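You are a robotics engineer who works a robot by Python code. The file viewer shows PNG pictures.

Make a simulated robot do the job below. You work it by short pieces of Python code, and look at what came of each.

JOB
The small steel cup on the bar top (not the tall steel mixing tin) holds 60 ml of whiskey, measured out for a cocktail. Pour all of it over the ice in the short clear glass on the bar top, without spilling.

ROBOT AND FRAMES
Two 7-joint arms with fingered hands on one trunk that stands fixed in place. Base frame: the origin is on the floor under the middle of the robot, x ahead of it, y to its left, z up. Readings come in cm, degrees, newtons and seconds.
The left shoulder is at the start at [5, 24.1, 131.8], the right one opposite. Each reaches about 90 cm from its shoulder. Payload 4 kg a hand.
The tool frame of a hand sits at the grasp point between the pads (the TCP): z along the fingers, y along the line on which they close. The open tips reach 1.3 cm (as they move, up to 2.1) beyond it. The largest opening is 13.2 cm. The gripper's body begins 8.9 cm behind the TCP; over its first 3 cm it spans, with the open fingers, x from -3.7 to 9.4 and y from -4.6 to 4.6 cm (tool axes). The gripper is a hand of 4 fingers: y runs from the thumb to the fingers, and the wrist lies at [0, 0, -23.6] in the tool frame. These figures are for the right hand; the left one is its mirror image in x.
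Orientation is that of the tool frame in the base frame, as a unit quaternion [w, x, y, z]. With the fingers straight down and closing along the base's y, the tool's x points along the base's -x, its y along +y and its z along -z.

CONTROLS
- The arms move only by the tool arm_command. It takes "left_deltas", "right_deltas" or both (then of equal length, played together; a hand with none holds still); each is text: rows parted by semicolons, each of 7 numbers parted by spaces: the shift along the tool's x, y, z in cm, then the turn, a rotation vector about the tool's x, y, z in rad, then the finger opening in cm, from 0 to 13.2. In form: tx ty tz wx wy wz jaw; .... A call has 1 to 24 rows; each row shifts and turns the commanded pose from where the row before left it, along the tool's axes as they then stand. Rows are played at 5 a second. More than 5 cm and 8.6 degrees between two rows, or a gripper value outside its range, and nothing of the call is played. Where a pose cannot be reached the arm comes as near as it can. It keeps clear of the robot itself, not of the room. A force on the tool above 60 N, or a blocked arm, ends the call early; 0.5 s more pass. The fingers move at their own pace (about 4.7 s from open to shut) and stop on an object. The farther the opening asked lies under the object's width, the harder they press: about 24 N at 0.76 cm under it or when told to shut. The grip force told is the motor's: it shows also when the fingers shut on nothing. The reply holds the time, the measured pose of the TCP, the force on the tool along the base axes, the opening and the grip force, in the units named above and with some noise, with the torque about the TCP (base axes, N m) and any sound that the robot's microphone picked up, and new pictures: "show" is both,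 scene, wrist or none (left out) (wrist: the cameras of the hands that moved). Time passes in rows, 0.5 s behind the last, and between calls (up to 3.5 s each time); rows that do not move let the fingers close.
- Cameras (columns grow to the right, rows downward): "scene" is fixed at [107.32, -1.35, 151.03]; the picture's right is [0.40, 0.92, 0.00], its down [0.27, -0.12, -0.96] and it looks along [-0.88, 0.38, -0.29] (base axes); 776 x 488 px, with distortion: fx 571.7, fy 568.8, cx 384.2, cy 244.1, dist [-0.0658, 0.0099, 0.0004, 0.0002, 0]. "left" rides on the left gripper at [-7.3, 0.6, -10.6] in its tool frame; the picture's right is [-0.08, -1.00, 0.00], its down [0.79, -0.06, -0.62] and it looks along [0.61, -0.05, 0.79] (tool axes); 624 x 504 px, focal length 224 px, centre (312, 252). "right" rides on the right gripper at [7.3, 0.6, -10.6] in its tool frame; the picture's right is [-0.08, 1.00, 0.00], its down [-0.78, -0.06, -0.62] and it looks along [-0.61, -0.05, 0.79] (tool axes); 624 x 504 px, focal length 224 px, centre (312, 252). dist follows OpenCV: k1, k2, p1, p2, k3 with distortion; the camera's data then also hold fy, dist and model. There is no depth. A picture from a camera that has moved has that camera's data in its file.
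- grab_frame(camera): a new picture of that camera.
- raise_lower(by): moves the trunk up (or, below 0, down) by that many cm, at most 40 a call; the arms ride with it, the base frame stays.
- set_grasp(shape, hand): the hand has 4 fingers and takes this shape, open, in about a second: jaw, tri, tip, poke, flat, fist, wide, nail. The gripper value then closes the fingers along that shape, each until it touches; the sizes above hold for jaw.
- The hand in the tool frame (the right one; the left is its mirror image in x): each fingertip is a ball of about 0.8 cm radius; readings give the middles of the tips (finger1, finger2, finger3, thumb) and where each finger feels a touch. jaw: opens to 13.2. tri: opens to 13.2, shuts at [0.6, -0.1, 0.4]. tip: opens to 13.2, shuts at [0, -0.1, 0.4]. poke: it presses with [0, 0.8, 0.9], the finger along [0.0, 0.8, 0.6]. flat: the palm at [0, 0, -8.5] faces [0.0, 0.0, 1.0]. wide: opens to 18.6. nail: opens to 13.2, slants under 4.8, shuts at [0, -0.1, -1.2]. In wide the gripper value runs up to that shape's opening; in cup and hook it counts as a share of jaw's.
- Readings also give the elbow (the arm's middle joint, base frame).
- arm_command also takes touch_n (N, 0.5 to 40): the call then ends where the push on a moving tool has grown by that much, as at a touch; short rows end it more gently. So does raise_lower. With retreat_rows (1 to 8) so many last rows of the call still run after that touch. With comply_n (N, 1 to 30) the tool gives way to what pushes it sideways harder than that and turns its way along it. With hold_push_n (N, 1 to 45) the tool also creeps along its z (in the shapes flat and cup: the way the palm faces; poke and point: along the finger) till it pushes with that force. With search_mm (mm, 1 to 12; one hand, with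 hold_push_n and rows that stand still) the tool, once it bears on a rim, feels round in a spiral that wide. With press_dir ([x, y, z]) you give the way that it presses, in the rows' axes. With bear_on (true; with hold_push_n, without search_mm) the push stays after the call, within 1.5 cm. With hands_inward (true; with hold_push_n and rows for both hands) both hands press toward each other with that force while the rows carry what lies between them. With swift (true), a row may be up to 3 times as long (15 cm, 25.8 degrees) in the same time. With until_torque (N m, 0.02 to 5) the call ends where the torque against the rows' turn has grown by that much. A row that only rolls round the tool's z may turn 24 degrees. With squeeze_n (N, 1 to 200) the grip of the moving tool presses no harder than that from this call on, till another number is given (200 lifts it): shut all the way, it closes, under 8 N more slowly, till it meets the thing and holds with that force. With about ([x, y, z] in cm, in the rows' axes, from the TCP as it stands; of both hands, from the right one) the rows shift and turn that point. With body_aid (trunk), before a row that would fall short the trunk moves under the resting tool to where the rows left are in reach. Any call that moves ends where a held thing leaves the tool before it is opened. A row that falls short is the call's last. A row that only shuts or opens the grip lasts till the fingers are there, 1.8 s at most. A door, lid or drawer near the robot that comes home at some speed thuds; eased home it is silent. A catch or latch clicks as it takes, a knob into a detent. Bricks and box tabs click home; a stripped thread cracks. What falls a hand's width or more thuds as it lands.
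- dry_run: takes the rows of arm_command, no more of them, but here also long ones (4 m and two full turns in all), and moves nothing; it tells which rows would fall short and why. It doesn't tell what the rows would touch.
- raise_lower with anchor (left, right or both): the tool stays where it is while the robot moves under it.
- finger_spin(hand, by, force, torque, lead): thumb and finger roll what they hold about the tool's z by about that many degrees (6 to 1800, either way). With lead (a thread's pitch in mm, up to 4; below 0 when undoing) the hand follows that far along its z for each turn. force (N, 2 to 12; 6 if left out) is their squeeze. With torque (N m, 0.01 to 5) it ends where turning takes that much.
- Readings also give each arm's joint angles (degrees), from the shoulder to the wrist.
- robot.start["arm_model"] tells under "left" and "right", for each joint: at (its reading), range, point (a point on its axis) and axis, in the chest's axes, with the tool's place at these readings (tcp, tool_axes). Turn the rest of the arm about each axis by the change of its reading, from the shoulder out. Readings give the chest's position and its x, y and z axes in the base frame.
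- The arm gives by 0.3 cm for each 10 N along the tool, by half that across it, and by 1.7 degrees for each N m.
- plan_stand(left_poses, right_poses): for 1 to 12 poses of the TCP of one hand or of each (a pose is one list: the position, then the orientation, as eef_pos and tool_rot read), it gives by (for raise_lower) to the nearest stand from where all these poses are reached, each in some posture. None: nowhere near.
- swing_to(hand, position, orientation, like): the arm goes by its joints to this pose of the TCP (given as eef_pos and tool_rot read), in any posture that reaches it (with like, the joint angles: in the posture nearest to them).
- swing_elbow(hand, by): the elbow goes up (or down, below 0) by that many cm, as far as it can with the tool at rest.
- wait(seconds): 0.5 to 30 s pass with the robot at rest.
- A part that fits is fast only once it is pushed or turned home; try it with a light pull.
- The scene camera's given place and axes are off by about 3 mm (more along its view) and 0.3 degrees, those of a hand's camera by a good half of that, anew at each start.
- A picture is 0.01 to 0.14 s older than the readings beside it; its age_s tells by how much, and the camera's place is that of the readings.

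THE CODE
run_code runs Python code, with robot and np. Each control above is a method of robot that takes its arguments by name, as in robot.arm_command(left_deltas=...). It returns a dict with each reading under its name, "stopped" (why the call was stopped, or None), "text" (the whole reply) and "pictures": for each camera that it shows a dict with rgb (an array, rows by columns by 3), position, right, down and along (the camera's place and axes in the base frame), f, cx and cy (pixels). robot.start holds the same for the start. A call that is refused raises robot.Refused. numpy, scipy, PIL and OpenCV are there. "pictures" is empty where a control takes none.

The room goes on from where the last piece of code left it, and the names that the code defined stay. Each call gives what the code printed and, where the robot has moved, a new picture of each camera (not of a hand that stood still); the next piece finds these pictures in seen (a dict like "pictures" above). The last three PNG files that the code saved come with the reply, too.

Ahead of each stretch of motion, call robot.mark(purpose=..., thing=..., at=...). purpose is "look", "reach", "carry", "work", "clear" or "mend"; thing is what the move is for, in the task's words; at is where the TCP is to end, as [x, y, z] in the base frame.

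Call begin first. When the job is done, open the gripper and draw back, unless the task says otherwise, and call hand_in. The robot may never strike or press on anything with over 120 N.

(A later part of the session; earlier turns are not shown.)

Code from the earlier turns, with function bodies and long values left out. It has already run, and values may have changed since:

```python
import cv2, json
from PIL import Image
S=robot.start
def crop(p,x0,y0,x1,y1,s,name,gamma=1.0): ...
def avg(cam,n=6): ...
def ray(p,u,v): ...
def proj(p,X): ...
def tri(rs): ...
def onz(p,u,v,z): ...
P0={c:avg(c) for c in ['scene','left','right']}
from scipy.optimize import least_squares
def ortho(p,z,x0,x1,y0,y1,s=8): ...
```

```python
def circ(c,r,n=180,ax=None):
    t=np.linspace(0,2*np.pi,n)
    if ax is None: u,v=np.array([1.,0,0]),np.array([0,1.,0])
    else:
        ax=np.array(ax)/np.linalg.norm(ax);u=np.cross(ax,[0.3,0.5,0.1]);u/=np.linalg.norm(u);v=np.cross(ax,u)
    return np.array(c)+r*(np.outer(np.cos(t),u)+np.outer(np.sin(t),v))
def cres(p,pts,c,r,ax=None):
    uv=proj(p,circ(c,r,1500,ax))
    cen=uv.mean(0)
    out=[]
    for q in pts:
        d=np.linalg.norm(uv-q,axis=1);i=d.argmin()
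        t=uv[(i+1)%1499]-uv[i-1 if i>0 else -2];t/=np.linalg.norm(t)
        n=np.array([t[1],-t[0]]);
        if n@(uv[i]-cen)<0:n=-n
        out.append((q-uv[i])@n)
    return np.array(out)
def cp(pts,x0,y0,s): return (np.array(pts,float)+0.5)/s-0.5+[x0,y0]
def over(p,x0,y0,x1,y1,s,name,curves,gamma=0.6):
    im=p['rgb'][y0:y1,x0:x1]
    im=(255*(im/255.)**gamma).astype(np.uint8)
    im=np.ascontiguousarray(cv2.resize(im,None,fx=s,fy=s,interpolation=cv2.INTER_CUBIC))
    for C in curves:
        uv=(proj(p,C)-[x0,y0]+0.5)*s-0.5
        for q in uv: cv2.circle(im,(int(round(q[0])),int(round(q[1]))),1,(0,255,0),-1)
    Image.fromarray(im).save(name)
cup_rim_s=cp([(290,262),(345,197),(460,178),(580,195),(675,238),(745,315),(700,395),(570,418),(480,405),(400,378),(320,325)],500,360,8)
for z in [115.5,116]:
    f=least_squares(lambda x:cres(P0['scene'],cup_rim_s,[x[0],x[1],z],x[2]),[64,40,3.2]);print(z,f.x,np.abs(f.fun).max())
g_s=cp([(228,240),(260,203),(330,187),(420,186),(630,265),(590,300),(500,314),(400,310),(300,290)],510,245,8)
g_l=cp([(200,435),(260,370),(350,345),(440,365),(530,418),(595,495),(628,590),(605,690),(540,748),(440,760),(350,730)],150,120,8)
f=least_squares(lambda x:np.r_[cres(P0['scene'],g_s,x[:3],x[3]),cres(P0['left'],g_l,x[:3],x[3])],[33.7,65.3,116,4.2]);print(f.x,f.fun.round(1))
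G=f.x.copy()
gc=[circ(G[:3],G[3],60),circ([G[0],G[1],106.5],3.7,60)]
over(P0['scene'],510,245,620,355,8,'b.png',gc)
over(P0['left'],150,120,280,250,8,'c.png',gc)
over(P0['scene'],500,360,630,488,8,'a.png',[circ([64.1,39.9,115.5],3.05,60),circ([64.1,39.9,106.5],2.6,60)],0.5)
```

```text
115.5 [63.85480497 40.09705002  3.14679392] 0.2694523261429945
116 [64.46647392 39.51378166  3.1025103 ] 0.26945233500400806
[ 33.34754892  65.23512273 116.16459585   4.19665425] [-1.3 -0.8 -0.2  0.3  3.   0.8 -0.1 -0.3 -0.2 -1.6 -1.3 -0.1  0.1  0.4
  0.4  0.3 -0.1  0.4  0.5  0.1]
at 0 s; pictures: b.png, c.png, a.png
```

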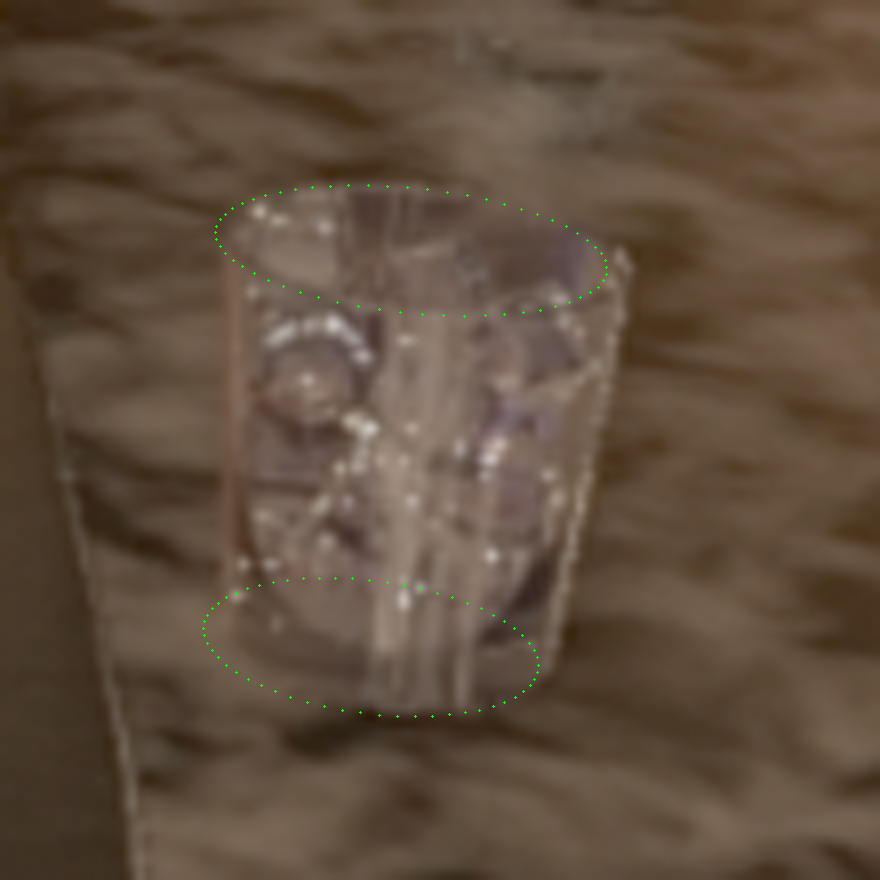

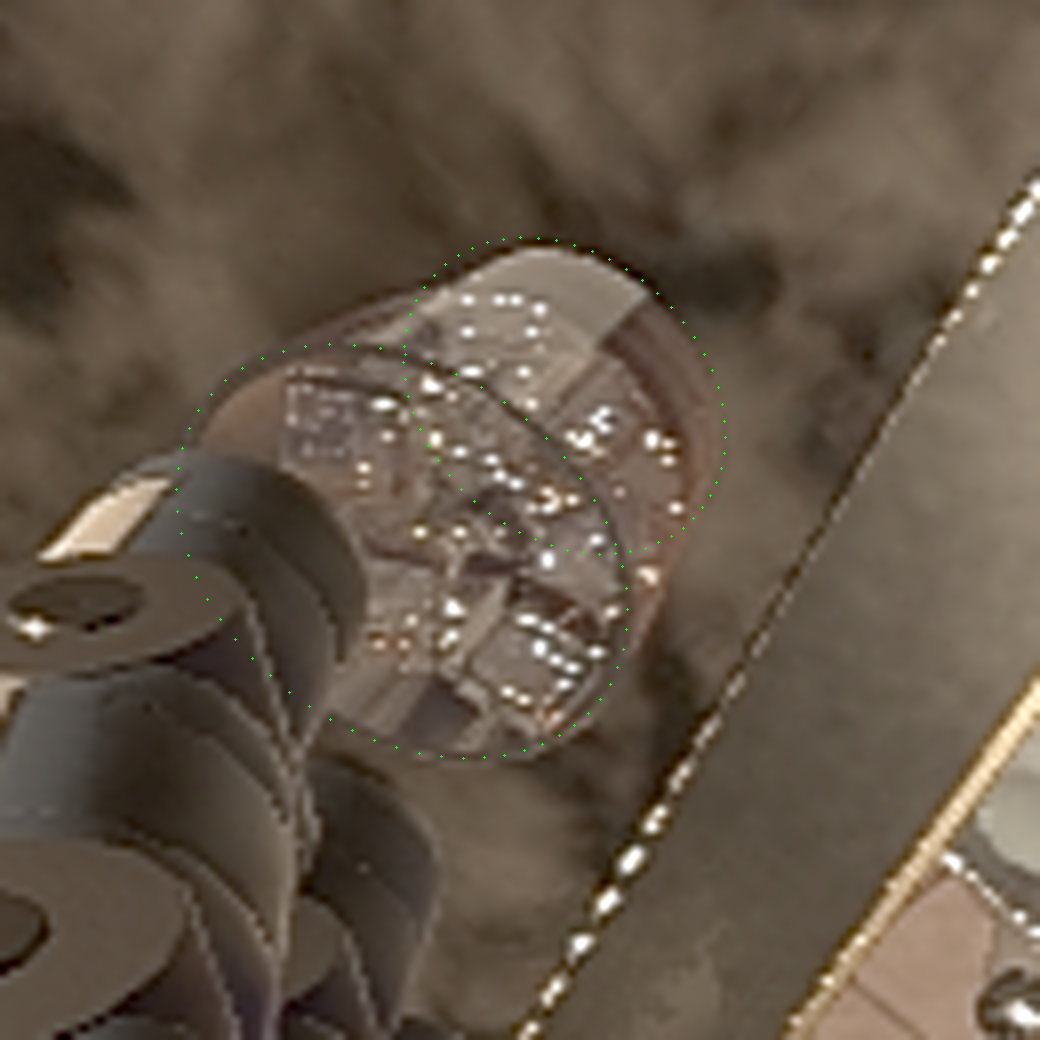

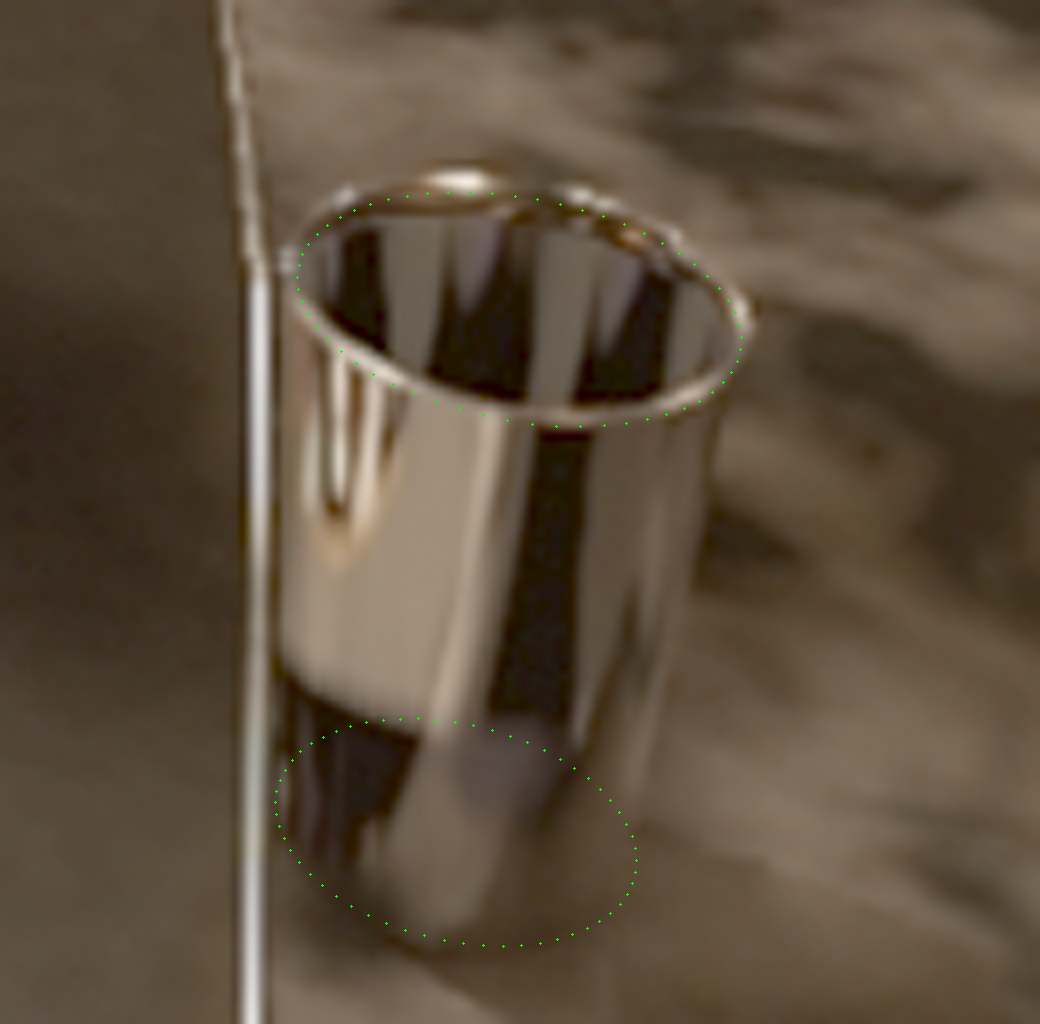

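```python
from scipy.spatial.transform import Rotation as Ro, Slerp
AM=S['arm_model']['left']
def q2R(q): return Ro.from_quat([q[1],q[2],q[3],q[0]]).as_matrix()
def R2q(R):
    q=Ro.from_matrix(R).as_quat();return [q[3],q[0],q[1],q[2]]
CH=np.array(S['chest position'])
def fk(q,ch=None):
    ch=CH if ch is None else ch
    R=np.eye(3);t=np.zeros(3);pts=[];axs=[]
    for i in range(7):
        p=np.array(AM['point'][i]);a=np.array(AM['axis'][i]);a=a/np.linalg.norm(a)
        pts.append(R@p+t+ch);axs.append(R@a)
        Ri=Ro.from_rotvec(a*np.radians(q[i]-AM['at'][i])).as_matrix()
        t=t+R@(p-Ri@p);R=R@Ri
    return R@np.array(AM['tcp'])+t+ch,R@np.array(AM['tool_axes']).T,np.array(pts),np.array(axs)
RNG=np.array(AM['range'])
def ik(q,p,R,it=30):
    q=np.array(q,float)
    for _ in range(it):
        t,Rc,pts,axs=fk(q)
        e=np.r_[(p-t)/30,Ro.from_matrix(R@Rc.T).as_rotvec()]
        if np.linalg.norm(e)<1e-4:break
        J=np.vstack([np.cross(axs,t-pts).T/30,axs.T])
        dq=J.T@np.linalg.solve(J@J.T+1e-3*np.eye(6),e)
        q=np.clip(q+np.degrees(dq),RNG[:,0],RNG[:,1])
    return q,np.linalg.norm(e)
def side(yaw,pitch):
    y,p=np.radians([yaw,pitch])
    z=np.array([np.cos(y)*np.cos(p),np.sin(y)*np.cos(p),-np.sin(p)]);yy=np.array([-np.sin(y),np.cos(y),0])
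    return np.stack([np.cross(yy,z),yy,z],1)
def rows(p0,R0,poses,jaw):
    out=[];mx=[0,0]
    jaw=np.broadcast_to(jaw,len(poses))
    for (p,R),j in zip(poses,jaw):
        d=R0.T@(p-p0);w=Ro.from_matrix(R0.T@R).as_rotvec()
        mx=[max(mx[0],np.linalg.norm(d)),max(mx[1],np.degrees(np.linalg.norm(w)))]
        out.append(' '.join('%.4f'%v for v in d)+' '+' '.join('%.5f'%v for v in w)+' %.2f'%j);p0,R0=p,R
    print('rows',len(out),'max step',np.round(mx,2))
    return '; '.join(out)
def ease(n):
    s=np.arange(1,n+1)/n;return 0.5-0.5*np.cos(np.pi*s)
def slerp(R0,R1,s): return R0@Ro.from_rotvec(s*Ro.from_matrix(R0.T@R1).as_rotvec()).as_matrix()
def bez(P,s):
    P=[np.array(p,float) for p in P]
    while len(P)>1:P=[a*(1-s)+b*s for a,b in zip(P[:-1],P[1:])]
    return P[0]
p0=np.array(S['left_eef_pos']);R0=q2R(S['left_tool_rot']);q0=S['left_joint angles']
CUP=np.array([64.1,39.9,106.5]);H=9.2;RC=3.15
def sim(q,poses,every=3):
    for i,(p,R) in enumerate(poses):
        q,e=ik(q,p,R)
        if i%every==every-1 or i==len(poses)-1:
            pts=fk(q)[2];print(i,p.round(1),q.round(0),'elb',pts[3].round(0),'wr',pts[5].round(0),round(e,3))
    return q
for yaw in [15,30,45]:
    Rg=side(yaw,10);pg=CUP+[0,0,4.7]-0.5*Rg[:,2]
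    pre=pg-10*Rg[:,2]+[0,0,1.5]
    poses=[(bez([p0,p0+[3,-4,-8],pre-3*Rg[:,2]+[0,0,5],pre],s),slerp(R0,Rg,s)) for s in ease(18)]
    q=sim(q0,poses+[(pg,Rg)])
    r=robot.dry_run(left_deltas=rows(p0,R0,poses+[(pg,Rg)],13.2));print(r)
```

```text
2 [ 42.1  47.5 137.5] [153. -10. -60.  90.  33. -81.  32.] elb [ 22.  21. 162.] wr [ 40.  47. 161.] 0.0
5 [ 44.3  44.8 132.7] [157. -15. -54. 109.  46. -60.  26.] elb [ 20.  17. 162.] wr [ 36.  43. 155.] 0.0
8 [ 47.8  41.  125.9] [167.  -7. -34. 130.  86. -24.  -7.] elb [ 15.  21. 165.] wr [ 33.  38. 144.] 0.0
11 [ 51.4  38.1 119.6] [145. -16. -31. 141. 156. -55. -55.] elb [ 26.  16. 158.] wr [ 31.  34. 131.] 0.0
14 [ 53.5  37.2 115.7] [132.  -4. -19. 140. 164. -80. -74.] elb [ 32.  23. 153.] wr [ 31.  32. 122.] 0.347
17 [ 54.1  37.2 114.5] [ 123.   60.   20.  136.  164.  -82. -142.] elb [ 22.  53. 139.] wr [ 32.  31. 119.] 0.073
18 [ 63.6  39.8 111.3] [ 109.   57.   34.  115.  164.  -69. -141.] elb [ 25.  52. 136.] wr [ 41.  34. 115.] 0.083
rows 19 max step [10.37  7.05]
{'stopped': None, 'text': "left hand would fall short: row 13, 14, 15, 16, 17, 18, 19 (row 13: the arm would meet the robot's body; short by 0.6 cm and 2.0 degrees; another posture of the arm reaches the last pose; with body_aid the robot looks for a place from which the rows are in reach)\nleft fingertips at the last pose, as now bent (base frame): [[62.6, 47.1, 113.4], [62.2, 47.0, 111.2], [61.9, 46.9, 108.9], [66.0, 32.5, 111.2]]", 'left hand would fall short': "row 13, 14, 15, 16, 17, 18, 19 (row 13: the arm would meet the robot's body; short by 0.6 cm and 2.0 degrees; another posture of the arm reaches the last pose; with body_aid the robot looks for a place from which the rows are in reach)", 'left fingertips at the last pose, as now bent (base frame)':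 [[62.6, 47.1, 113.4], [62.2, 47.0, 111.2], [61.9, 46.9, 108.9], [66.0, 32.5, 111.2]], 'pictures': {}}
2 [ 42.1  47.4 137.5] [152. -11. -60.  90.  33. -80.  32.] elb [ 22.  20. 161.] wr [ 40.  47. 161.] 0.0
5 [ 44.5  44.3 132.7] [156. -19. -54. 110.  47. -59.  29.] elb [ 20.  15. 162.] wr [ 37.  42. 155.] 0.0
8 [ 48.5  39.5 125.9] [163. -19. -33. 131.  90. -23.   3.] elb [ 17.  15. 163.] wr [ 34.  34. 144.] 0.0
11 [ 52.3  35.7 119.6] [145. -23. -24. 140. 164. -41. -46.] elb [ 26.  12. 156.] wr [ 33.  29. 131.] 0.182
14 [ 54.6  34.6 115.7] [134. -23. -15. 144. 164. -67. -56.] elb [ 30.  11. 152.] wr [ 30.  26. 123.] 0.803
17 [ 55.1  34.7 114.5] [  60.   60.   97.  132.  164. -101. -172.] elb [ 23.  52. 122.] wr [ 35.  23. 119.] 0.081
18 [ 63.7  39.7 111.3] [  56.   58.  103.  112.  164.  -83. -172.] elb [ 23.  52. 121.] wr [ 43.  28. 115.] 0.066
rows 19 max step [10.37  7.34]
{'stopped': None, 'text': "left hand would fall short: row 10, 11, 12, 13, 14, 15, 16, 17, 18, 19 (row 10: the arm would meet the robot's body; short by 1.3 cm and 3.0 degrees; another posture of the arm reaches the last pose; with body_aid the robot looks for a place from which the rows are in reach)\nleft fingertips at the last pose, as now bent (base frame): [[60.8, 46.5, 113.4], [60.5, 46.3, 111.2], [60.1, 46.1, 108.9], [67.9, 33.2, 111.2]]", 'left hand would fall short': "row 10, 11, 12, 13, 14, 15, 16, 17, 18, 19 (row 10: the arm would meet the robot's body; short by 1.3 cm and 3.0 degrees; another posture of the arm reaches the last pose; with body_aid the robot looks for a place from which the rows are in reach)", 'left fingertips at the last pose, as now bent (base frame)': [[60.8, 46.5, 113.4], [60.5, 46.3, 111.2], [60.1, 46.1, 108.9], [67.9, 33.2, 111.2]], 'pictures': {}}
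2 [ 42.2  47.4 137.5] [152. -11. -60.  91.  33. -80.  33.] elb [ 22.  20. 161.] wr [ 40.  46. 161.] 0.0
5 [ 44.8  43.9 132.7] [154. -22. -55. 110.  47. -58.  33.] elb [ 21.  14. 161.] wr [ 37.  40. 155.] 0.0
8 [ 49.5  38.2 125.9] [164. -20. -25. 129.  71. -11.  31.] elb [ 17.  14. 163.] wr [ 36.  30. 144.] 0.0
11 [ 53.9  33.6 119.6] [150.  -3.   5. 131.  54.  48.  66.] elb [ 25.  22. 160.] wr [ 38.  21. 131.] 0.0
14 [ 56.3  32.4 115.7] [133. -11.   7. 123.  58.  68.  82.] elb [ 32.  17. 153.] wr [ 40.  17. 122.] 0.0
17 [ 56.8  32.6 114.5] [127. -13.   6. 120.  60.  74.  86.] elb [ 33.  16. 150.] wr [ 40.  16. 119.] 0.0
18 [ 63.8  39.6 111.3] [118.  -6.  -4. 104.  52.  66.  83.] elb [ 37.  21. 145.] wr [ 47.  23. 115.] 0.0
rows 19 max step [10.37  7.8 ]
{'stopped': None, 'text': 'every row is in reach\nleft fingertips at the last pose, as now bent (base frame): [[59.2, 45.4, 113.4], [58.9, 45.1, 111.2], [58.6, 44.8, 108.9], [69.5, 34.4, 111.2]]', 'every row is in reach': '', 'left fingertips at the last pose, as now bent (base frame)': [[59.2, 45.4, 113.4], [58.9, 45.1, 111.2], [58.6, 44.8, 108.9], [69.5, 34.4, 111.2]], 'pictures': {}}
at 0 s; pictures: scene
```

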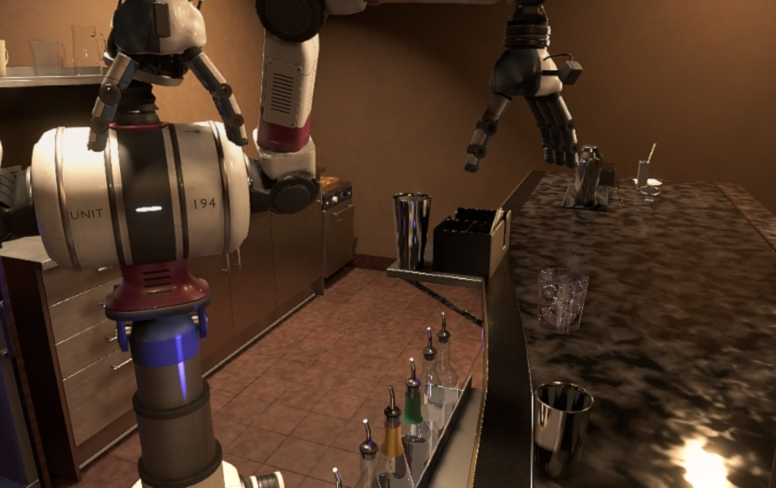

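```python
print('tin rim',tri([ray(P0['scene'],824/2,393/2),ray(P0['left'],537/2,724/2)]))
print('bottle tip',tri([ray(P0['scene'],886/2,626/2),ray(P0['left'],554/2,515/2)]))
print('bottle tip',tri([ray(P0['scene'],823/2,718/2),ray(P0['left'],670/2,420/2)]))
print('shelf corner',tri([ray(P0['scene'],776/2,538/2),ray(P0['left'],586/2,620/2)]))
print('caddy corner',tri([ray(P0['scene'],868/2,458/2),ray(P0['left'],517/2,652/2)]))
GL=np.array([33.45,65.3,116.15])
def cup_pose_from_lip(lip,phi,tilt,yawh,pitch=10,hg=4.7,dz=0.5):
    # phi: pour direction (deg); yawh: hand yaw when upright
    d=np.array([np.cos(np.radians(phi)),np.sin(np.radians(phi)),0]);ax=np.cross([0,0,1],d)
    Rt=Ro.from_rotvec(ax*np.radians(tilt)).as_matrix()
    Ru=side(yawh,pitch)
    tcp_rel=-RC*d+np.array([0,0,hg-H])-dz*Ru[:,2]
    return lip+Rt@tcp_rel,Rt@Ru
import io,contextlib
def dry(p,R,poses,jaw):
    with contextlib.redirect_stdout(io.StringIO()): t=rows(p,R,poses,jaw)
    return robot.dry_run(left_deltas=t)['text'].split('\n')[0]
yaw=45
Rg=side(yaw,10);pg=CUP+[0,0,4.7]-0.5*Rg[:,2]
pre=pg-10*Rg[:,2]+[0,0,1.5]
app=[(bez([p0,p0+[3,-4,-8],pre-3*Rg[:,2]+[0,0,5],pre],s),slerp(R0,Rg,s)) for s in np.linspace(0,1,9)[1:]]+[(pg,Rg),(pg+[0,0,6],Rg)]
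def dense(p,R,poses):
    out=[]
    for p1,R1 in poses:
        n=int(max(np.linalg.norm(p1-p)/1.5,np.degrees(Ro.from_matrix(R.T@R1).magnitude())/3))+1
        out.append([(p+(p1-p)*s,slerp(R,R1,s)) for s in np.arange(1,n+1)/n]);p,R=p1,R1
    return out
def sim2(q,p,R,poses,frm=0):
    for i,seg in enumerate(dense(p,R,poses)):
        for p,R in seg:q,e=ik(q,p,R)
        if i>=frm:
            pts=fk(q)[2];print('  ',i+1,p.round(1),q.round(0),'elb',pts[3].round(0),'wr',pts[5].round(0),round(e,3))
    return q
for yawh,off in [(70,55),(85,55),(100,55),(80,-55),(95,-55),(110,-55),(125,-55)]:
    phi=yawh+off;d=np.array([np.cos(np.radians(phi)),np.sin(np.radians(phi)),0])
    seq=[cup_pose_from_lip(GL-b*d+[0,0,h],phi,t,yawh) for t,b,h in [(0,7,6),(30,4,5),(60,1.5,2.5),(90,1.3,2),(118,1,2)]]
    print(yawh,off,dry(p0,R0,app+seq,13.2))
    sim2(q0,p0,R0,app+seq,9)
```

```text
tin rim (array([ -5.76403071,  55.10145433, 123.58264918]), [np.float64(0.040181965388234896), np.float64(0.04018196538825545)])
bottle tip (array([  7.8993255 ,  55.88682688, 100.47666208]), [np.float64(0.34843864547345393), np.float64(0.34843864547343717)])
bottle tip (array([23.2499515 , 41.16999428, 99.83811236]), [np.float64(0.13737880253026036), np.float64(0.13737880253025822)])
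shelf corner (array([ -8.44794612,  50.37037994, 106.00644099]), [np.float64(0.0883125507588817), np.float64(0.0883125507588985)])
caddy corner (array([ -1.46983746,  58.51634139, 116.70582602]), [np.float64(0.12016128999611397), np.float64(0.1201612899961464)])
70 55 left hand would fall short: row 14, 15 (row 14: joint 1, 7 at its end (1 is at the shoulder); short by 1.6 cm and 18.0 degrees; another posture of the arm reaches the last pose; with body_aid the robot looks for a place from which the rows are in reach)
   10 [ 63.8  39.6 117.3] [128.  -2.  -0. 108.  51.  66.  76.] elb [ 34.  23. 150.] wr [ 47.  23. 121.] 0.0
   11 [ 39.1  56.5 117.7] [135.  11. -18. 137.  49.  78.  96.] elb [ 31.  31. 153.] wr [ 31.  35. 122.] 0.0
   12 [ 38.4  57.5 119. ] [158.  23. -26. 142.  34.  62. 103.] elb [ 19.  39. 160.] wr [ 28.  39. 129.] 0.0
   13 [ 37.2  59.3 119.4] [170.  22. -46. 140.  -0.  37. 141.] elb [ 12.  39. 162.] wr [ 23.  46. 133.] 0.003
   14 [ 36.4  60.4 121.6] [170.  24. -66. 135. -39.   1. 172.] elb [ 11.  40. 162.] wr [ 16.  53. 133.] 1.062
   15 [ 35.   62.4 123.3] [170.  28. -74. 124.  98. -61.  67.] elb [ 11.  43. 160.] wr [ 14.  60. 133.] 0.0
85 55 left hand would fall short: row 14, 15 (row 14: joint 1, 7 at its end (1 is at the shoulder); short by 0.9 cm and 9.0 degrees; another posture of the arm reaches the last pose; with body_aid the robot looks for a place from which the rows are in reach)
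   10 [ 63.8  39.6 117.3] [128.  -2.  -0. 108.  51.  66.  76.] elb [ 34.  23. 150.] wr [ 47.  23. 121.] 0.0
   11 [ 41.2  58.3 117.7] [133.  10. -14. 122.  70.  74.  82.] elb [ 32.  31. 153.] wr [ 39.  35. 122.] 0.0
   12 [ 40.2  59.1 119. ] [152.  22. -18. 130.  59.  63.  96.] elb [ 22.  38. 158.] wr [ 35.  38. 129.] 0.0
   13 [ 38.6  60.5 119.4] [170.  28. -33. 135.  38.  45. 118.] elb [ 13.  42. 160.] wr [ 29.  44. 133.] 0.002
   14 [ 37.6  61.3 121.6] [170.  25. -52. 136. -12.  29. 172.] elb [ 12.  41. 161.] wr [ 22.  49. 132.] 0.28
   15 [ 35.7  62.9 123.3] [163.  22. -69. 132. 121. -59.  63.] elb [ 15.  39. 161.] wr [ 16.  55. 133.] 0.0
100 55 left hand would fall short: row 15 (row 15: joint 1, 7 at its end (1 is at the shoulder); short by 2.9 cm and 26.0 degrees; another posture of the arm reaches the last pose; with body_aid the robot looks for a place from which the rows are in reach)
   10 [ 63.8  39.6 117.3] [128.  -2.  -0. 108.  51.  66.  76.] elb [ 34.  23. 150.] wr [ 47.  23. 121.] 0.0
   11 [ 42.7  60.5 117.7] [128.  13. -12. 105.  87.  77.  68.] elb [ 33.  33. 150.] wr [ 47.  38. 122.] 0.0
   12 [ 41.6  61.1 119. ] [145.  21. -14. 116.  79.  65.  88.] elb [ 26.  37. 156.] wr [ 42.  40. 129.] 0.0
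   13 [ 39.7  62.  119.4] [164.  32. -22. 127.  60.  56. 111.] elb [ 15.  43. 159.] wr [ 34.  43. 133.] 0.0
   14 [ 38.5  62.5 121.6] [170.  21. -42. 134.  20.  34. 167.] elb [ 13.  39. 162.] wr [ 27.  47. 135.] 0.005
   15 [ 36.3  63.5 123.3] [170.  26. -68. 138. -15.  20. 172.] elb [ 11.  42. 161.] wr [ 15.  52. 131.] 1.081
80 -55 left hand would fall short: row 11, 12, 13 (row 11: joint 4 at its end (1 is at the shoulder); short by 13.4 cm and 11.0 degrees; another posture of the arm reaches the last pose; with body_aid the robot looks for a place from which the rows are in reach)
   10 [ 63.8  39.6 117.3] [128.  -2.  -0. 108.  51.  66.  76.] elb [ 34.  23. 150.] wr [ 47.  23. 121.] 0.0
   11 [ 24.2  60.5 117.7] [135.  19. -33. 144.  40.  86. 111.] elb [ 30.  37. 152.] wr [ 23.  40. 121.] 0.213
   12 [ 25.3  61.1 119. ] [146.   3. -40. 144.  47.  46.  73.] elb [ 26.  28. 159.] wr [ 26.  40. 130.] 0.065
   13 [ 27.2  62.  119.4] [110. -23. -73. 130.  71. -17.  41.] elb [ 36.  13. 142.] wr [ 32.  44. 133.] 0.013
   14 [ 28.4  62.5 121.6] [ 99. -20. -86. 112.  39. -45.  49.] elb [ 38.  15. 137.] wr [ 40.  47. 135.] 0.0
   15 [ 30.6  63.5 123.3] [ 94. -12. -87.  92.  22. -64.  43.] elb [ 39.  20. 134.] wr [ 48.  50. 133.] 0.0
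95 -55 every row is in reach
   10 [ 63.8  39.6 117.3] [128.  -2.  -0. 108.  51.  66.  76.] elb [ 34.  23. 150.] wr [ 47.  23. 121.] 0.0
   11 [ 25.7  58.3 117.7] [136.  14. -20. 142.  69.  78.  99.] elb [ 30.  33. 154.] wr [ 28.  35. 122.] 0.0
   12 [ 26.7  59.1 119. ] [151.  13. -25. 136.  82.  61.  50.] elb [ 23.  33. 160.] wr [ 32.  38. 129.] 0.0
   13 [ 28.3  60.5 119.4] [154.  20. -24. 119. 105.  65.  -2.] elb [ 21.  37. 159.] wr [ 38.  44. 133.] 0.0
   14 [ 29.3  61.3 121.6] [150.  28. -20. 100. 119.  84. -42.] elb [ 23.  41. 156.] wr [ 45.  49. 135.] 0.0
   15 [ 31.2  62.9 123.3] [136.  32. -15.  78. 123. 103. -73.] elb [ 27.  43. 150.] wr [ 51.  55. 133.] 0.0
110 -55 every row is in reach
   10 [ 63.8  39.6 117.3] [128.  -2.  -0. 108.  51.  66.  76.] elb [ 34.  23. 150.] wr [ 47.  23. 121.] 0.0
   11 [ 27.8  56.5 117.7] [135.  13. -14. 129.  92.  79.  86.] elb [ 31.  32. 153.] wr [ 36.  35. 122.] 0.0
   12 [ 28.5  57.5 119. ] [149.  21. -15. 123. 100.  76.  42.] elb [ 24.  37. 157.] wr [ 39.  39. 129.] 0.0
   13 [ 29.7  59.3 119.4] [151.  31. -14. 107. 111.  84.   1.] elb [ 22.  43. 156.] wr [ 44.  46. 133.] 0.0
   14 [ 30.5  60.4 121.6] [145.  38. -10.  87. 121. 101. -35.] elb [ 23.  46. 152.] wr [ 48.  53. 135.] 0.0
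   15 [ 31.9  62.4 123.3] [128.  36. -11.  62. 129. 115. -72.] elb [ 28.  45. 146.] wr [ 53.  60. 133.] 0.002
125 -55 left hand would fall short: row 15 (row 15: joint 5, 6 at its end (1 is at the shoulder); short by 0.5 cm and 4.0 degrees; no clear posture reaches the last pose from here; it does with the tool turned by [6.0, 3.0, -14.0] degrees about the base axes; with body_aid the robot looks for a place from which the rows are in reach)
   10 [ 63.8  39.6 117.3] [128.  -2.  -0. 108.  51.  66.  76.] elb [ 34.  23. 150.] wr [ 47.  23. 121.] 0.0
   11 [ 30.3  55.4 117.7] [131.  15. -10. 113. 109.  87.  74.] elb [ 32.  33. 151.] wr [ 44.  36. 122.] 0.0
   12 [ 30.7  56.5 119. ] [143.  26.  -9. 108. 112.  88.  40.] elb [ 26.  39. 154.] wr [ 45.  41. 129.] 0.0
   13 [ 31.4  58.5 119.4] [145.  37.  -7.  93. 119.  96.   4.] elb [ 23.  45. 152.] wr [ 48.  49. 133.] 0.0
   14 [ 31.9  59.8 121.6] [138.  43.  -2.  72. 125. 112. -29.] elb [ 24.  48. 148.] wr [ 51.  57. 135.] 0.0
   15 [ 32.7  62.1 123.3] [111.  28. -41.  42. 164. 115. -86.] elb [ 33.  42. 140.] wr [ 54.  65. 133.] 0.115
at 0 s; pictures: scene
```

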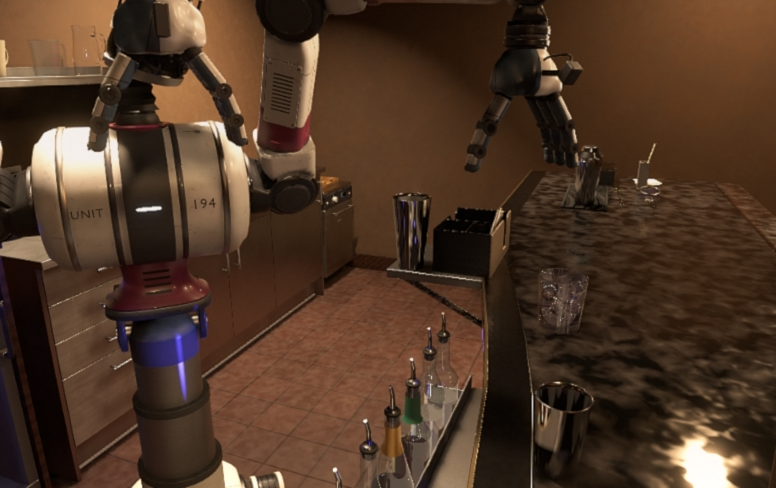

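```python
def segd(a,b,x):
    t=np.clip((x-a)@(b-a)/((b-a)@(b-a)),0,1);return np.linalg.norm(a+t*(b-a)-x)
RH=[np.array(x) for x in [(36.5,10.2,143.7),(41.2,10.2,143.7),(36,9,149),(38.9,6,155),(31,5,155)]]
def score(poses):
    q=q0;m=99;mj=0
    for seg in dense(p0,R0,poses):
        qa=np.array(q)
        for p,R in seg:
            q,e=ik(q,p,R);pts=fk(q)[2]
            m=min(m,min(segd(pts[3],pts[5],x) for x in RH))
        mj=max(mj,np.abs(q-qa).max())
    return round(m,1),round(mj,1),q.round(0),pts[3].round(0),round(e,3)
def mkapp(yaw,k,n=20,c1=[5,0,-7]):
    Rg=side(yaw,10);pg=CUP+[0,0,4.7]-0.5*Rg[:,2]
    pre=pg-9*Rg[:,2]+[0,0,1.0]
    return [(bez([p0,p0+c1,pre-2*Rg[:,2]+[0,0,6],pre],s),side(yaw*(1-(1-s)**k),90-80*s)) for s in ease(n)],pg,Rg
for yaw in [30,38,45]:
    for k in [1,1.5,2,3]:
        poses,pg,Rg=mkapp(yaw,k)
        print(yaw,k,score(poses),dry(p0,R0,poses+[(pg,Rg)],13.2)[:130])
```

```text
30 1 (np.float64(5.1), np.float64(94.6), array([  64.,   60.,   92.,  129.,  164.,  -99., -171.]), array([ 23.,  52., 123.]), np.float64(0.094)) left hand would fall short: row 12, 13, 14, 15, 16, 17, 18, 19, 20, 21 (row 12: the arm would meet the robot's body; short by 2.6 
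30 1.5 (np.float64(5.2), np.float64(94.9), array([  63.,   60.,   93.,  129.,  164.,  -99., -171.]), array([ 23.,  52., 123.]), np.float64(0.092)) left hand would fall short: row 11, 13, 14, 15, 16, 17, 18, 19, 20, 21 (row 11: the arm would meet the robot's body; short by 0.4 
30 2 (np.float64(5.2), np.float64(95.0), array([  63.,   60.,   93.,  129.,  164.,  -99., -171.]), array([ 23.,  52., 123.]), np.float64(0.092)) every row is in reach
30 3 (np.float64(5.2), np.float64(95.0), array([  63.,   60.,   93.,  129.,  164.,  -99., -171.]), array([ 23.,  52., 123.]), np.float64(0.092)) every row is in reach
38 1 (np.float64(6.0), np.float64(109.3), array([  60.,   51.,   99.,  124.,  164., -109., -172.]), array([ 26.,  49., 120.]), np.float64(0.095)) every row is in reach
38 1.5 (np.float64(4.9), np.float64(111.2), array([  60.,   51.,   99.,  124.,  164., -109., -172.]), array([ 26.,  49., 120.]), np.float64(0.095)) every row is in reach
38 2 (np.float64(4.6), np.float64(110.2), array([  60.,   51.,   99.,  124.,  164., -109., -172.]), array([ 26.,  49., 120.]), np.float64(0.095)) every row is in reach
38 3 (np.float64(4.5), np.float64(109.0), array([  60.,   51.,   99.,  124.,  164., -109., -172.]), array([ 26.,  49., 120.]), np.float64(0.095)) every row is in reach
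45 1 (np.float64(3.0), np.float64(104.1), array([126., -23.,  -3., 118.,  63.,  63.,  92.]), array([ 32.,  11., 148.]), np.float64(0.0)) every row is in reach
45 1.5 (np.float64(4.5), np.float64(117.8), array([118.,  16.,  25., 118.,  43.,  98.,  66.]), array([ 36.,  32., 145.]), np.float64(0.0)) every row is in reach
45 2 (np.float64(5.1), np.float64(35.6), array([126., -16.,   2., 118.,  60.,  70.,  88.]), array([ 33.,  15., 149.]), np.float64(0.0)) every row is in reach
45 3 (np.float64(3.2), np.float64(16.2), array([126., -23.,  -3., 118.,  63.,  63.,  92.]), array([ 32.,  11., 148.]), np.float64(0.0)) left hand would fall short: row 11, 12, 13, 14, 15, 16, 17, 18, 19, 20, 21 (row 11: the arm would meet the robot's body; short by
at 0 s; pictures: scene
```

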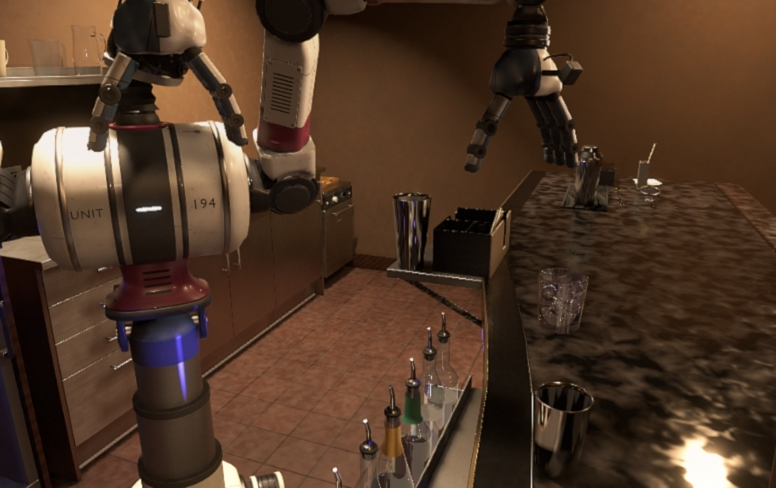

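```python
def ik_el(q,p,R,ey):
    def r(q):
        t,Rc,pts,_=fk(q)
        return np.r_[(p-t),30*Ro.from_matrix(R@Rc.T).as_rotvec(),0.1*(pts[3][1]-ey)]
    f=least_squares(r,np.clip(q,RNG[:,0]+1,RNG[:,1]-1),bounds=(RNG[:,0],RNG[:,1]));return f.x,np.abs(f.fun).max()
for yaw in [30,40]:
  for ey in [30,36,42]:
    Rg=side(yaw,10);pg=CUP+[0,0,4.7]-0.5*Rg[:,2];pre=pg-10*Rg[:,2]+[0,0,2.0]
    q1,e=ik_el([118,16,25,118,43,90,66],pre,Rg,ey)
    print(yaw,ey,pre.round(1),q1.round(0),round(e,3))
    for s in np.linspace(0,1,9)[1:]:
        t,Rc,pts,_=fk(np.array(q0)*(1-s)+q1*s)
        print('    ',t.round(1),Rc[:,2].round(2),'elb',pts[3].round(0),'wr',pts[5].round(0),round(min(segd(pts[3],pts[5],x) for x in RH),1),round(segd(p0,pre,t),1))
```

```text
30 30 [ 55.1  34.7 115. ] [128.  11.   8. 132.  28.  89.  80.] 0.0
     [ 46.8  51.1 131.3] [ 0.1   0.13 -0.99] elb [ 25.  23. 160.] wr [ 44.  48. 155.] 20.1 6.7
     [ 51.1  52.3 124.3] [ 0.21  0.25 -0.95] elb [ 27.  25. 159.] wr [ 46.  46. 147.] 20.4 11.4
     [ 54.5  51.8 118.4] [ 0.33  0.35 -0.88] elb [ 28.  25. 157.] wr [ 47.  44. 139.] 20.2 14.0
     [ 56.8  50.  114. ] [ 0.45  0.42 -0.79] elb [ 29.  26. 156.] wr [ 46.  40. 133.] 19.9 14.5
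     [ 58.   47.  111.4] [ 0.58  0.47 -0.67] elb [ 31.  27. 155.] wr [ 44.  36. 127.] 19.8 13.1
     [ 58.2  43.1 110.6] [ 0.69  0.49 -0.53] elb [ 32.  28. 153.] wr [ 42.  31. 123.] 19.1 10.0
     [ 57.2  38.9 111.9] [ 0.79  0.5  -0.36] elb [ 33.  29. 152.] wr [ 39.  27. 120.] 18.5 5.6
     [ 55.1  34.7 115. ] [ 0.85  0.49 -0.17] elb [ 34.  30. 150.] wr [ 35.  23. 119.] 18.1 0.0
30 36 [ 55.1  34.7 115. ] [125.  22.  15. 132.  23.  94.  70.] 0.0
     [ 46.7  51.5 130.3] [ 0.09  0.12 -0.99] elb [ 25.  24. 160.] wr [ 45.  49. 154.] 20.7 7.3
     [ 51.   52.6 122.4] [ 0.2   0.22 -0.95] elb [ 27.  26. 158.] wr [ 46.  47. 145.] 21.6 12.3
     [ 54.3  51.8 115.8] [ 0.32  0.31 -0.9 ] elb [ 28.  28. 157.] wr [ 47.  45. 137.] 21.8 14.9
     [ 56.6  49.5 111. ] [ 0.46  0.37 -0.81] elb [ 30.  30. 155.] wr [ 46.  41. 130.] 22.4 15.1
     [ 57.9  46.  108.5] [ 0.59  0.41 -0.7 ] elb [ 31.  31. 153.] wr [ 44.  36. 125.] 22.6 13.3
     [ 58.2  41.9 108.4] [ 0.71  0.43 -0.55] elb [ 32.  33. 152.] wr [ 41.  32. 121.] 22.4 10.2
     [ 57.4  38.  110.7] [ 0.81  0.46 -0.37] elb [ 32.  34. 150.] wr [ 38.  27. 119.] 22.2 5.8
     [ 55.1  34.7 115. ] [ 0.85  0.49 -0.17] elb [ 33.  36. 148.] wr [ 35.  23. 119.] 21.9 0.0
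30 42 [ 55.1  34.7 115. ] [121.  33.  23. 132.  17.  99.  57.] 0.0
     [ 46.7  51.6 129. ] [ 0.07  0.1  -0.99] elb [ 25.  25. 160.] wr [ 45.  49. 152.] 21.4 8.0
     [ 50.8  52.5 119.8] [ 0.18  0.19 -0.97] elb [ 27.  28. 158.] wr [ 47.  48. 143.] 22.5 13.2
     [ 53.9  51.  112.2] [ 0.31  0.25 -0.92] elb [ 29.  30. 156.] wr [ 47.  45. 134.] 23.5 15.6
     [ 56.3  47.8 107. ] [ 0.46  0.29 -0.84] elb [ 30.  33. 154.] wr [ 45.  41. 127.] 24.9 15.3
     [ 57.8  43.6 104.8] [ 0.61  0.31 -0.73] elb [ 31.  35. 151.] wr [ 43.  36. 122.] 25.3 13.8
     [ 58.3  39.4 105.6] [ 0.74  0.35 -0.57] elb [ 32.  38. 149.] wr [ 41.  31. 119.] 25.7 10.9
     [ 57.5  36.2 109.3] [ 0.83  0.4  -0.38] elb [ 32.  40. 147.] wr [ 38.  27. 118.] 25.7 6.4
     [ 55.1  34.7 115. ] [ 0.85  0.49 -0.17] elb [ 32.  42. 145.] wr [ 35.  23. 119.] 25.2 0.0
40 30 [ 56.2  33.3 115. ] [124.  11.  18. 125.  42.  93.  73.] 0.0
     [ 48.4  50.2 131.1] [ 0.13  0.12 -0.98] elb [ 25.  23. 160.] wr [ 45.  47. 154.] 20.0 6.8
     [ 54.1  50.2 123.8] [ 0.27  0.21 -0.94] elb [ 27.  25. 158.] wr [ 48.  45. 146.] 20.2 11.3
     [ 58.4  48.8 117.9] [ 0.4   0.29 -0.87] elb [ 29.  26. 157.] wr [ 49.  42. 138.] 19.7 13.5
     [ 61.   46.3 113.5] [ 0.52  0.37 -0.77] elb [ 30.  26. 155.] wr [ 49.  38. 132.] 19.3 13.7
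     [ 61.9  43.1 111. ] [ 0.62  0.44 -0.65] elb [ 32.  27. 154.] wr [ 47.  33. 126.] 18.8 12.1
     [ 61.3  39.7 110.4] [ 0.7   0.51 -0.51] elb [ 33.  28. 152.] wr [ 45.  28. 122.] 17.9 9.4
     [ 59.3  36.4 111.8] [ 0.74  0.57 -0.35] elb [ 34.  29. 150.] wr [ 42.  23. 120.] 17.2 5.5
     [ 56.2  33.3 115. ] [ 0.75  0.63 -0.17] elb [ 35.  30. 148.] wr [ 38.  18. 119.] 16.6 0.0
40 36 [ 56.2  33.3 115. ] [119.  23.  27. 125.  35. 101.  63.] 0.0
     [ 48.4  50.6 129.8] [ 0.12  0.11 -0.99] elb [ 25.  24. 160.] wr [ 46.  48. 153.] 20.6 7.5
     [ 54.1  50.5 121.4] [ 0.25  0.19 -0.95] elb [ 28.  26. 158.] wr [ 48.  46. 144.] 21.0 12.3
     [ 58.3  48.6 114.5] [ 0.39  0.26 -0.88] elb [ 29.  28. 156.] wr [ 49.  42. 135.] 21.1 14.3
     [ 60.9  45.4 109.8] [ 0.53  0.32 -0.79] elb [ 31.  30. 154.] wr [ 48.  38. 128.] 21.6 14.0
     [ 61.9  41.7 107.6] [ 0.64  0.38 -0.66] elb [ 32.  31. 152.] wr [ 47.  33. 123.] 21.4 12.6
     [ 61.4  38.1 107.9] [ 0.73  0.45 -0.52] elb [ 33.  33. 150.] wr [ 44.  27. 120.] 21.2 10.1
     [ 59.5  35.2 110.5] [ 0.77  0.54 -0.35] elb [ 34.  34. 147.] wr [ 41.  22. 119.] 20.9 5.9
     [ 56.2  33.3 115. ] [ 0.75  0.63 -0.17] elb [ 34.  36. 145.] wr [ 38.  18. 119.] 20.5 0.0
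40 42 [ 56.2  33.3 115. ] [110.  35.  41. 125.  24. 109.  49.] 0.0
     [ 48.5  50.7 127.9] [ 0.09  0.1  -0.99] elb [ 26.  25. 159.] wr [ 46.  48. 151.] 21.1 8.3
     [ 54.   49.9 117.6] [ 0.22  0.16 -0.96] elb [ 29.  28. 157.] wr [ 49.  46. 140.] 21.6 13.1
     [ 57.9  46.8 109.5] [ 0.37  0.2  -0.91] elb [ 31.  30. 154.] wr [ 49.  42. 131.] 22.5 14.7
     [ 60.5  42.3 104.4] [ 0.53  0.23 -0.82] elb [ 32.  33. 151.] wr [ 48.  37. 124.] 23.5 14.6
     [ 61.7  37.7 102.8] [ 0.67  0.27 -0.69] elb [ 33.  35. 148.] wr [ 46.  31. 119.] 24.1 14.1
     [ 61.6  34.1 104.5] [ 0.77  0.34 -0.53] elb [ 34.  37. 145.] wr [ 43.  26. 117.] 24.6 11.8
     [ 59.9  32.6 108.9] [ 0.81  0.47 -0.35] elb [ 34.  40. 142.] wr [ 41.  21. 117.] 24.7 7.1
     [ 56.2  33.3 115. ] [ 0.75  0.63 -0.17] elb [ 33.  42. 140.] wr [ 38.  18. 119.] 23.8 0.0
at 0 s; pictures: none, as the robot has not moved
```

```python
for pm,yaw,pit,ey in [([53.5,36,125],33,20,29),([54,36,126],33,25,29),([53,37,128],33,20,30)]:
    pm=np.array(pm,float);Rm=side(yaw,pit)
    q1,e=ik_el([140,16,0,125,30,60,66],pm,Rm,ey)
    print(pm,yaw,pit,ey,q1.round(0),round(e,3))
    for s in np.linspace(0,1,9)[1:]:
        t,Rc,pts,_=fk(np.array(q0)*(1-s)+q1*s)
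        print('    ',t.round(1),Rc[:,2].round(2),'elb',pts[3].round(0),'wr',pts[5].round(0),round(min(segd(pts[3],pts[5],x) for x in RH),1),round(segd(p0,pm,t),1))
    Rg=side(35,10);pg=CUP+[0,0,4.7]-0.5*Rg[:,2];pre=pg-9*Rg[:,2]+[0,0,1.0]
    yawh,off=100,-58
    phi=yawh+off;d=np.array([np.cos(np.radians(phi)),np.sin(np.radians(phi)),0])
    seq=[cup_pose_from_lip(GL-b*d+[0,0,h],phi,t,yawh) for t,b,h in [(0,7,6),(30,4,5),(60,1.5,2.5),(90,1.3,2),(118,1,2)]]
    sim2(q1,pm,Rm,[(pre,Rg),(pg,Rg)]+seq)
```

```text
[ 53.5  36.  125. ] 33 20 29 [156.   9.   5. 137.  41.  61.  69.] 0.0
     [ 46.   49.6 133.5] [ 0.14  0.07 -0.99] elb [ 23.  23. 161.] wr [ 43.  48. 157.] 20.9 5.1
     [ 49.9  49.6 128.7] [ 0.27  0.13 -0.95] elb [ 23.  24. 161.] wr [ 44.  46. 151.] 21.7 8.5
     [ 53.   48.5 124.9] [ 0.39  0.2  -0.9 ] elb [ 23.  25. 161.] wr [ 44.  44. 146.] 22.5 10.3
     [ 55.2  46.6 122.3] [ 0.49  0.27 -0.83] elb [ 23.  26. 161.] wr [ 44.  40. 142.] 23.2 10.6
     [ 56.3  44.2 120.9] [ 0.59  0.34 -0.74] elb [ 23.  27. 161.] wr [ 42.  36. 138.] 22.4 9.6
     [ 56.4  41.5 120.9] [ 0.67  0.41 -0.63] elb [ 22.  27. 161.] wr [ 41.  32. 136.] 20.3 7.4
     [ 55.4  38.7 122.3] [ 0.73  0.47 -0.49] elb [ 22.  28. 162.] wr [ 38.  28. 134.] 18.0 4.3
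     [ 53.5  36.  125. ] [ 0.79  0.51 -0.34] elb [ 22.  29. 162.] wr [ 35.  24. 133.] 16.1 0.0
   1 [ 56.4  34.5 113.8] [126.   2.   7. 126.  38.  85.  84.] elb [ 35.  25. 149.] wr [ 37.  21. 118.] 0.0
   2 [ 63.7  39.6 111.3] [120.   7.   1. 110.  32.  74.  81.] elb [ 36.  28. 146.] wr [ 45.  26. 115.] 0.0
   3 [ 26.   58.  117.7] [139.  25. -14. 139.  73.  90.  92.] elb [ 27.  39. 153.] wr [ 30.  35. 122.] 0.0
   4 [ 26.9  58.9 119. ] [154.  26. -17. 133.  84.  78.  46.] elb [ 21.  40. 158.] wr [ 34.  38. 129.] 0.0
   5 [ 28.5  60.3 119.4] [155.  31. -16. 116. 100.  81.   2.] elb [ 20.  43. 157.] wr [ 40.  44. 132.] 0.0
   6 [ 29.5  61.2 121.6] [149.  35. -12.  98. 112.  95. -36.] elb [ 22.  45. 154.] wr [ 46.  49. 134.] 0.0
   7 [ 31.3  62.8 123.2] [136.  37.  -7.  77. 116. 110. -69.] elb [ 26.  45. 149.] wr [ 51.  54. 132.] 0.0
[ 54.  36. 126.] 33 25 29 [160.   9.   4. 134.  47.  51.  62.] 0.0
     [ 46.   49.1 134. ] [ 0.15  0.05 -0.99] elb [ 23.  23. 161.] wr [ 43.  48. 157.] 21.0 4.5
     [ 50.1  48.8 129.8] [ 0.29  0.1  -0.95] elb [ 23.  24. 162.] wr [ 43.  46. 152.] 22.0 7.5
     [ 53.4  47.4 126.5] [ 0.41  0.15 -0.9 ] elb [ 22.  25. 162.] wr [ 44.  44. 148.] 23.0 9.0
     [ 55.7  45.5 124.2] [ 0.51  0.21 -0.83] elb [ 22.  26. 162.] wr [ 43.  41. 144.] 23.9 9.2
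     [ 56.8  43.1 123. ] [ 0.6   0.28 -0.75] elb [ 21.  27. 162.] wr [ 43.  37. 141.] 23.0 8.2
     [ 56.9  40.7 122.9] [ 0.67  0.35 -0.66] elb [ 21.  27. 162.] wr [ 41.  32. 138.] 20.8 6.3
     [ 55.9  38.2 123.9] [ 0.72  0.42 -0.55] elb [ 20.  28. 163.] wr [ 39.  28. 137.] 18.1 3.6
     [ 54.  36. 126.] [ 0.76  0.49 -0.42] elb [ 19.  29. 163.] wr [ 36.  24. 136.] 15.6 0.0
   1 [ 56.4  34.5 113.8] [126.   2.   7. 126.  38.  84.  85.] elb [ 35.  25. 149.] wr [ 37.  21. 118.] 0.0
   2 [ 63.7  39.6 111.3] [120.   6.   1. 110.  32.  74.  81.] elb [ 36.  28. 146.] wr [ 45.  26. 115.] 0.0
   3 [ 26.   58.  117.7] [139.  24. -14. 139.  73.  89.  92.] elb [ 28.  39. 153.] wr [ 30.  35. 122.] 0.0
   4 [ 26.9  58.9 119. ] [154.  26. -18. 133.  84.  77.  46.] elb [ 21.  40. 158.] wr [ 34.  38. 129.] 0.0
   5 [ 28.5  60.3 119.4] [155.  31. -17. 116. 100.  80.   2.] elb [ 20.  42. 157.] wr [ 40.  44. 132.] 0.0
   6 [ 29.5  61.2 121.6] [149.  35. -13.  98. 112.  94. -36.] elb [ 22.  44. 154.] wr [ 46.  49. 134.] 0.0
   7 [ 31.3  62.8 123.2] [136.  37.  -8.  77. 116. 110. -69.] elb [ 26.  45. 149.] wr [ 51.  54. 132.] 0.0
[ 53.  37. 128.] 33 20 30 [162.  10.   3. 138.  43.  57.  64.] 0.0
     [ 45.8  49.6 134. ] [ 0.15  0.06 -0.99] elb [ 23.  23. 161.] wr [ 42.  48. 157.] 21.2 4.9
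     [ 49.6  49.6 129.7] [ 0.29  0.12 -0.95] elb [ 22.  24. 162.] wr [ 43.  47. 152.] 22.4 8.2
     [ 52.7  48.5 126.4] [ 0.41  0.18 -0.89] elb [ 22.  25. 162.] wr [ 43.  44. 148.] 23.5 10.0
     [ 54.8  46.7 124.3] [ 0.52  0.24 -0.82] elb [ 21.  26. 162.] wr [ 43.  41. 144.] 24.6 10.3
     [ 56.   44.5 123.4] [ 0.61  0.32 -0.73] elb [ 21.  27. 162.] wr [ 42.  37. 141.] 23.8 9.3
     [ 56.   42.  123.7] [ 0.68  0.39 -0.62] elb [ 20.  28. 163.] wr [ 40.  33. 138.] 21.5 7.2
     [ 55.   39.4 125.3] [ 0.74  0.45 -0.49] elb [ 19.  29. 163.] wr [ 37.  29. 137.] 18.8 4.2
     [ 53.  37. 128.] [ 0.79  0.51 -0.34] elb [ 18.  30. 163.] wr [ 34.  25. 136.] 16.4 0.0
   1 [ 56.4  34.5 113.8] [126.   4.   8. 126.  37.  85.  84.] elb [ 35.  26. 149.] wr [ 37.  21. 118.] 0.0
   2 [ 63.7  39.6 111.3] [120.   8.   2. 110.  31.  75.  80.] elb [ 36.  28. 146.] wr [ 45.  26. 115.] 0.0
   3 [ 26.   58.  117.7] [140.  26. -13. 139.  73.  91.  91.] elb [ 27.  40. 153.] wr [ 30.  35. 122.] 0.0
   4 [ 26.9  58.9 119. ] [154.  27. -17. 133.  83.  79.  46.] elb [ 21.  41. 158.] wr [ 34.  38. 129.] 0.0
   5 [ 28.5  60.3 119.4] [156.  32. -16. 116. 100.  82.   2.] elb [ 20.  43. 157.] wr [ 40.  44. 132.] 0.0
   6 [ 29.5  61.2 121.6] [150.  36. -12.  98. 111.  95. -36.] elb [ 21.  45. 154.] wr [ 46.  49. 134.] 0.0
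   7 [ 31.3  62.8 123.2] [136.  38.  -7.  77. 115. 110. -69.] elb [ 26.  45. 149.] wr [ 51.  54. 132.] 0.0
at 0 s; pictures: none, as the robot has not moved
```

```python
pm=np.array([54,36,126.]);Rm=side(33,25)
q1,e=ik_el([140,16,0,125,30,60,66],pm,Rm,29)
robot.mark(purpose="reach",thing="small steel cup",at=[63.7,39.6,111.3])
r=robot.swing_to(hand='left',position=pm.tolist(),orientation=[float(v) for v in R2q(Rm)],like=q1.round(1).tolist())
print(r['text'])
```

```text
clock: 3.2
left_eef_pos: [54.11, 36.01, 126.0]
left_tool_rot: [0.514, -0.241, 0.809, 0.152]
left_contact_force: [0.7, 0.3, -0.8]
left_wrist_torque: [-0.01, -0.03, -0.04]
left_opening: 13.19
left_grasp_force: 0.0
left_shape: jaw
left_fingertips: [[-2.29, 7.39, 0.47], [0.04, 7.38, 0.5], [2.35, 7.43, 0.47], [0.0, -7.65, 0.36]]
left_joint angles: [160.2, 9.1, 4.3, 134.2, 47.6, 51.0, 61.0]
left_elbow: [19.31, 29.43, 162.61]
right_eef_pos: [38.9, 2.75, 144.24]
right_tool_rot: [0.0, 0.0, 1.0, 0.0]
right_contact_force: [-0.1, -0.6, 0.2]
right_wrist_torque: [0.0, 0.0, -0.04]
right_opening: 13.19
right_grasp_force: 0.1
right_shape: jaw
right_fingertips: [[2.31, 7.38, 0.52], [0.04, 7.37, 0.43], [-2.37, 7.4, 0.52], [0.1, -7.44, 0.44]]
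right_joint angles: [153.5, 3.2, 64.4, 74.4, -25.3, -95.6, -31.1]
right_elbow: [21.69, -23.35, 161.95]
trunk travel left (down, up): [-32.9, 2.2]
chest position: [3.03, -0.0, 131.79]
chest axes: [[1.0, 0.0, -0.0005], [0.0, 1.0, 0.0], [0.0005, 0.0, 1.0]]
at 3 s; pictures: scene, left
```

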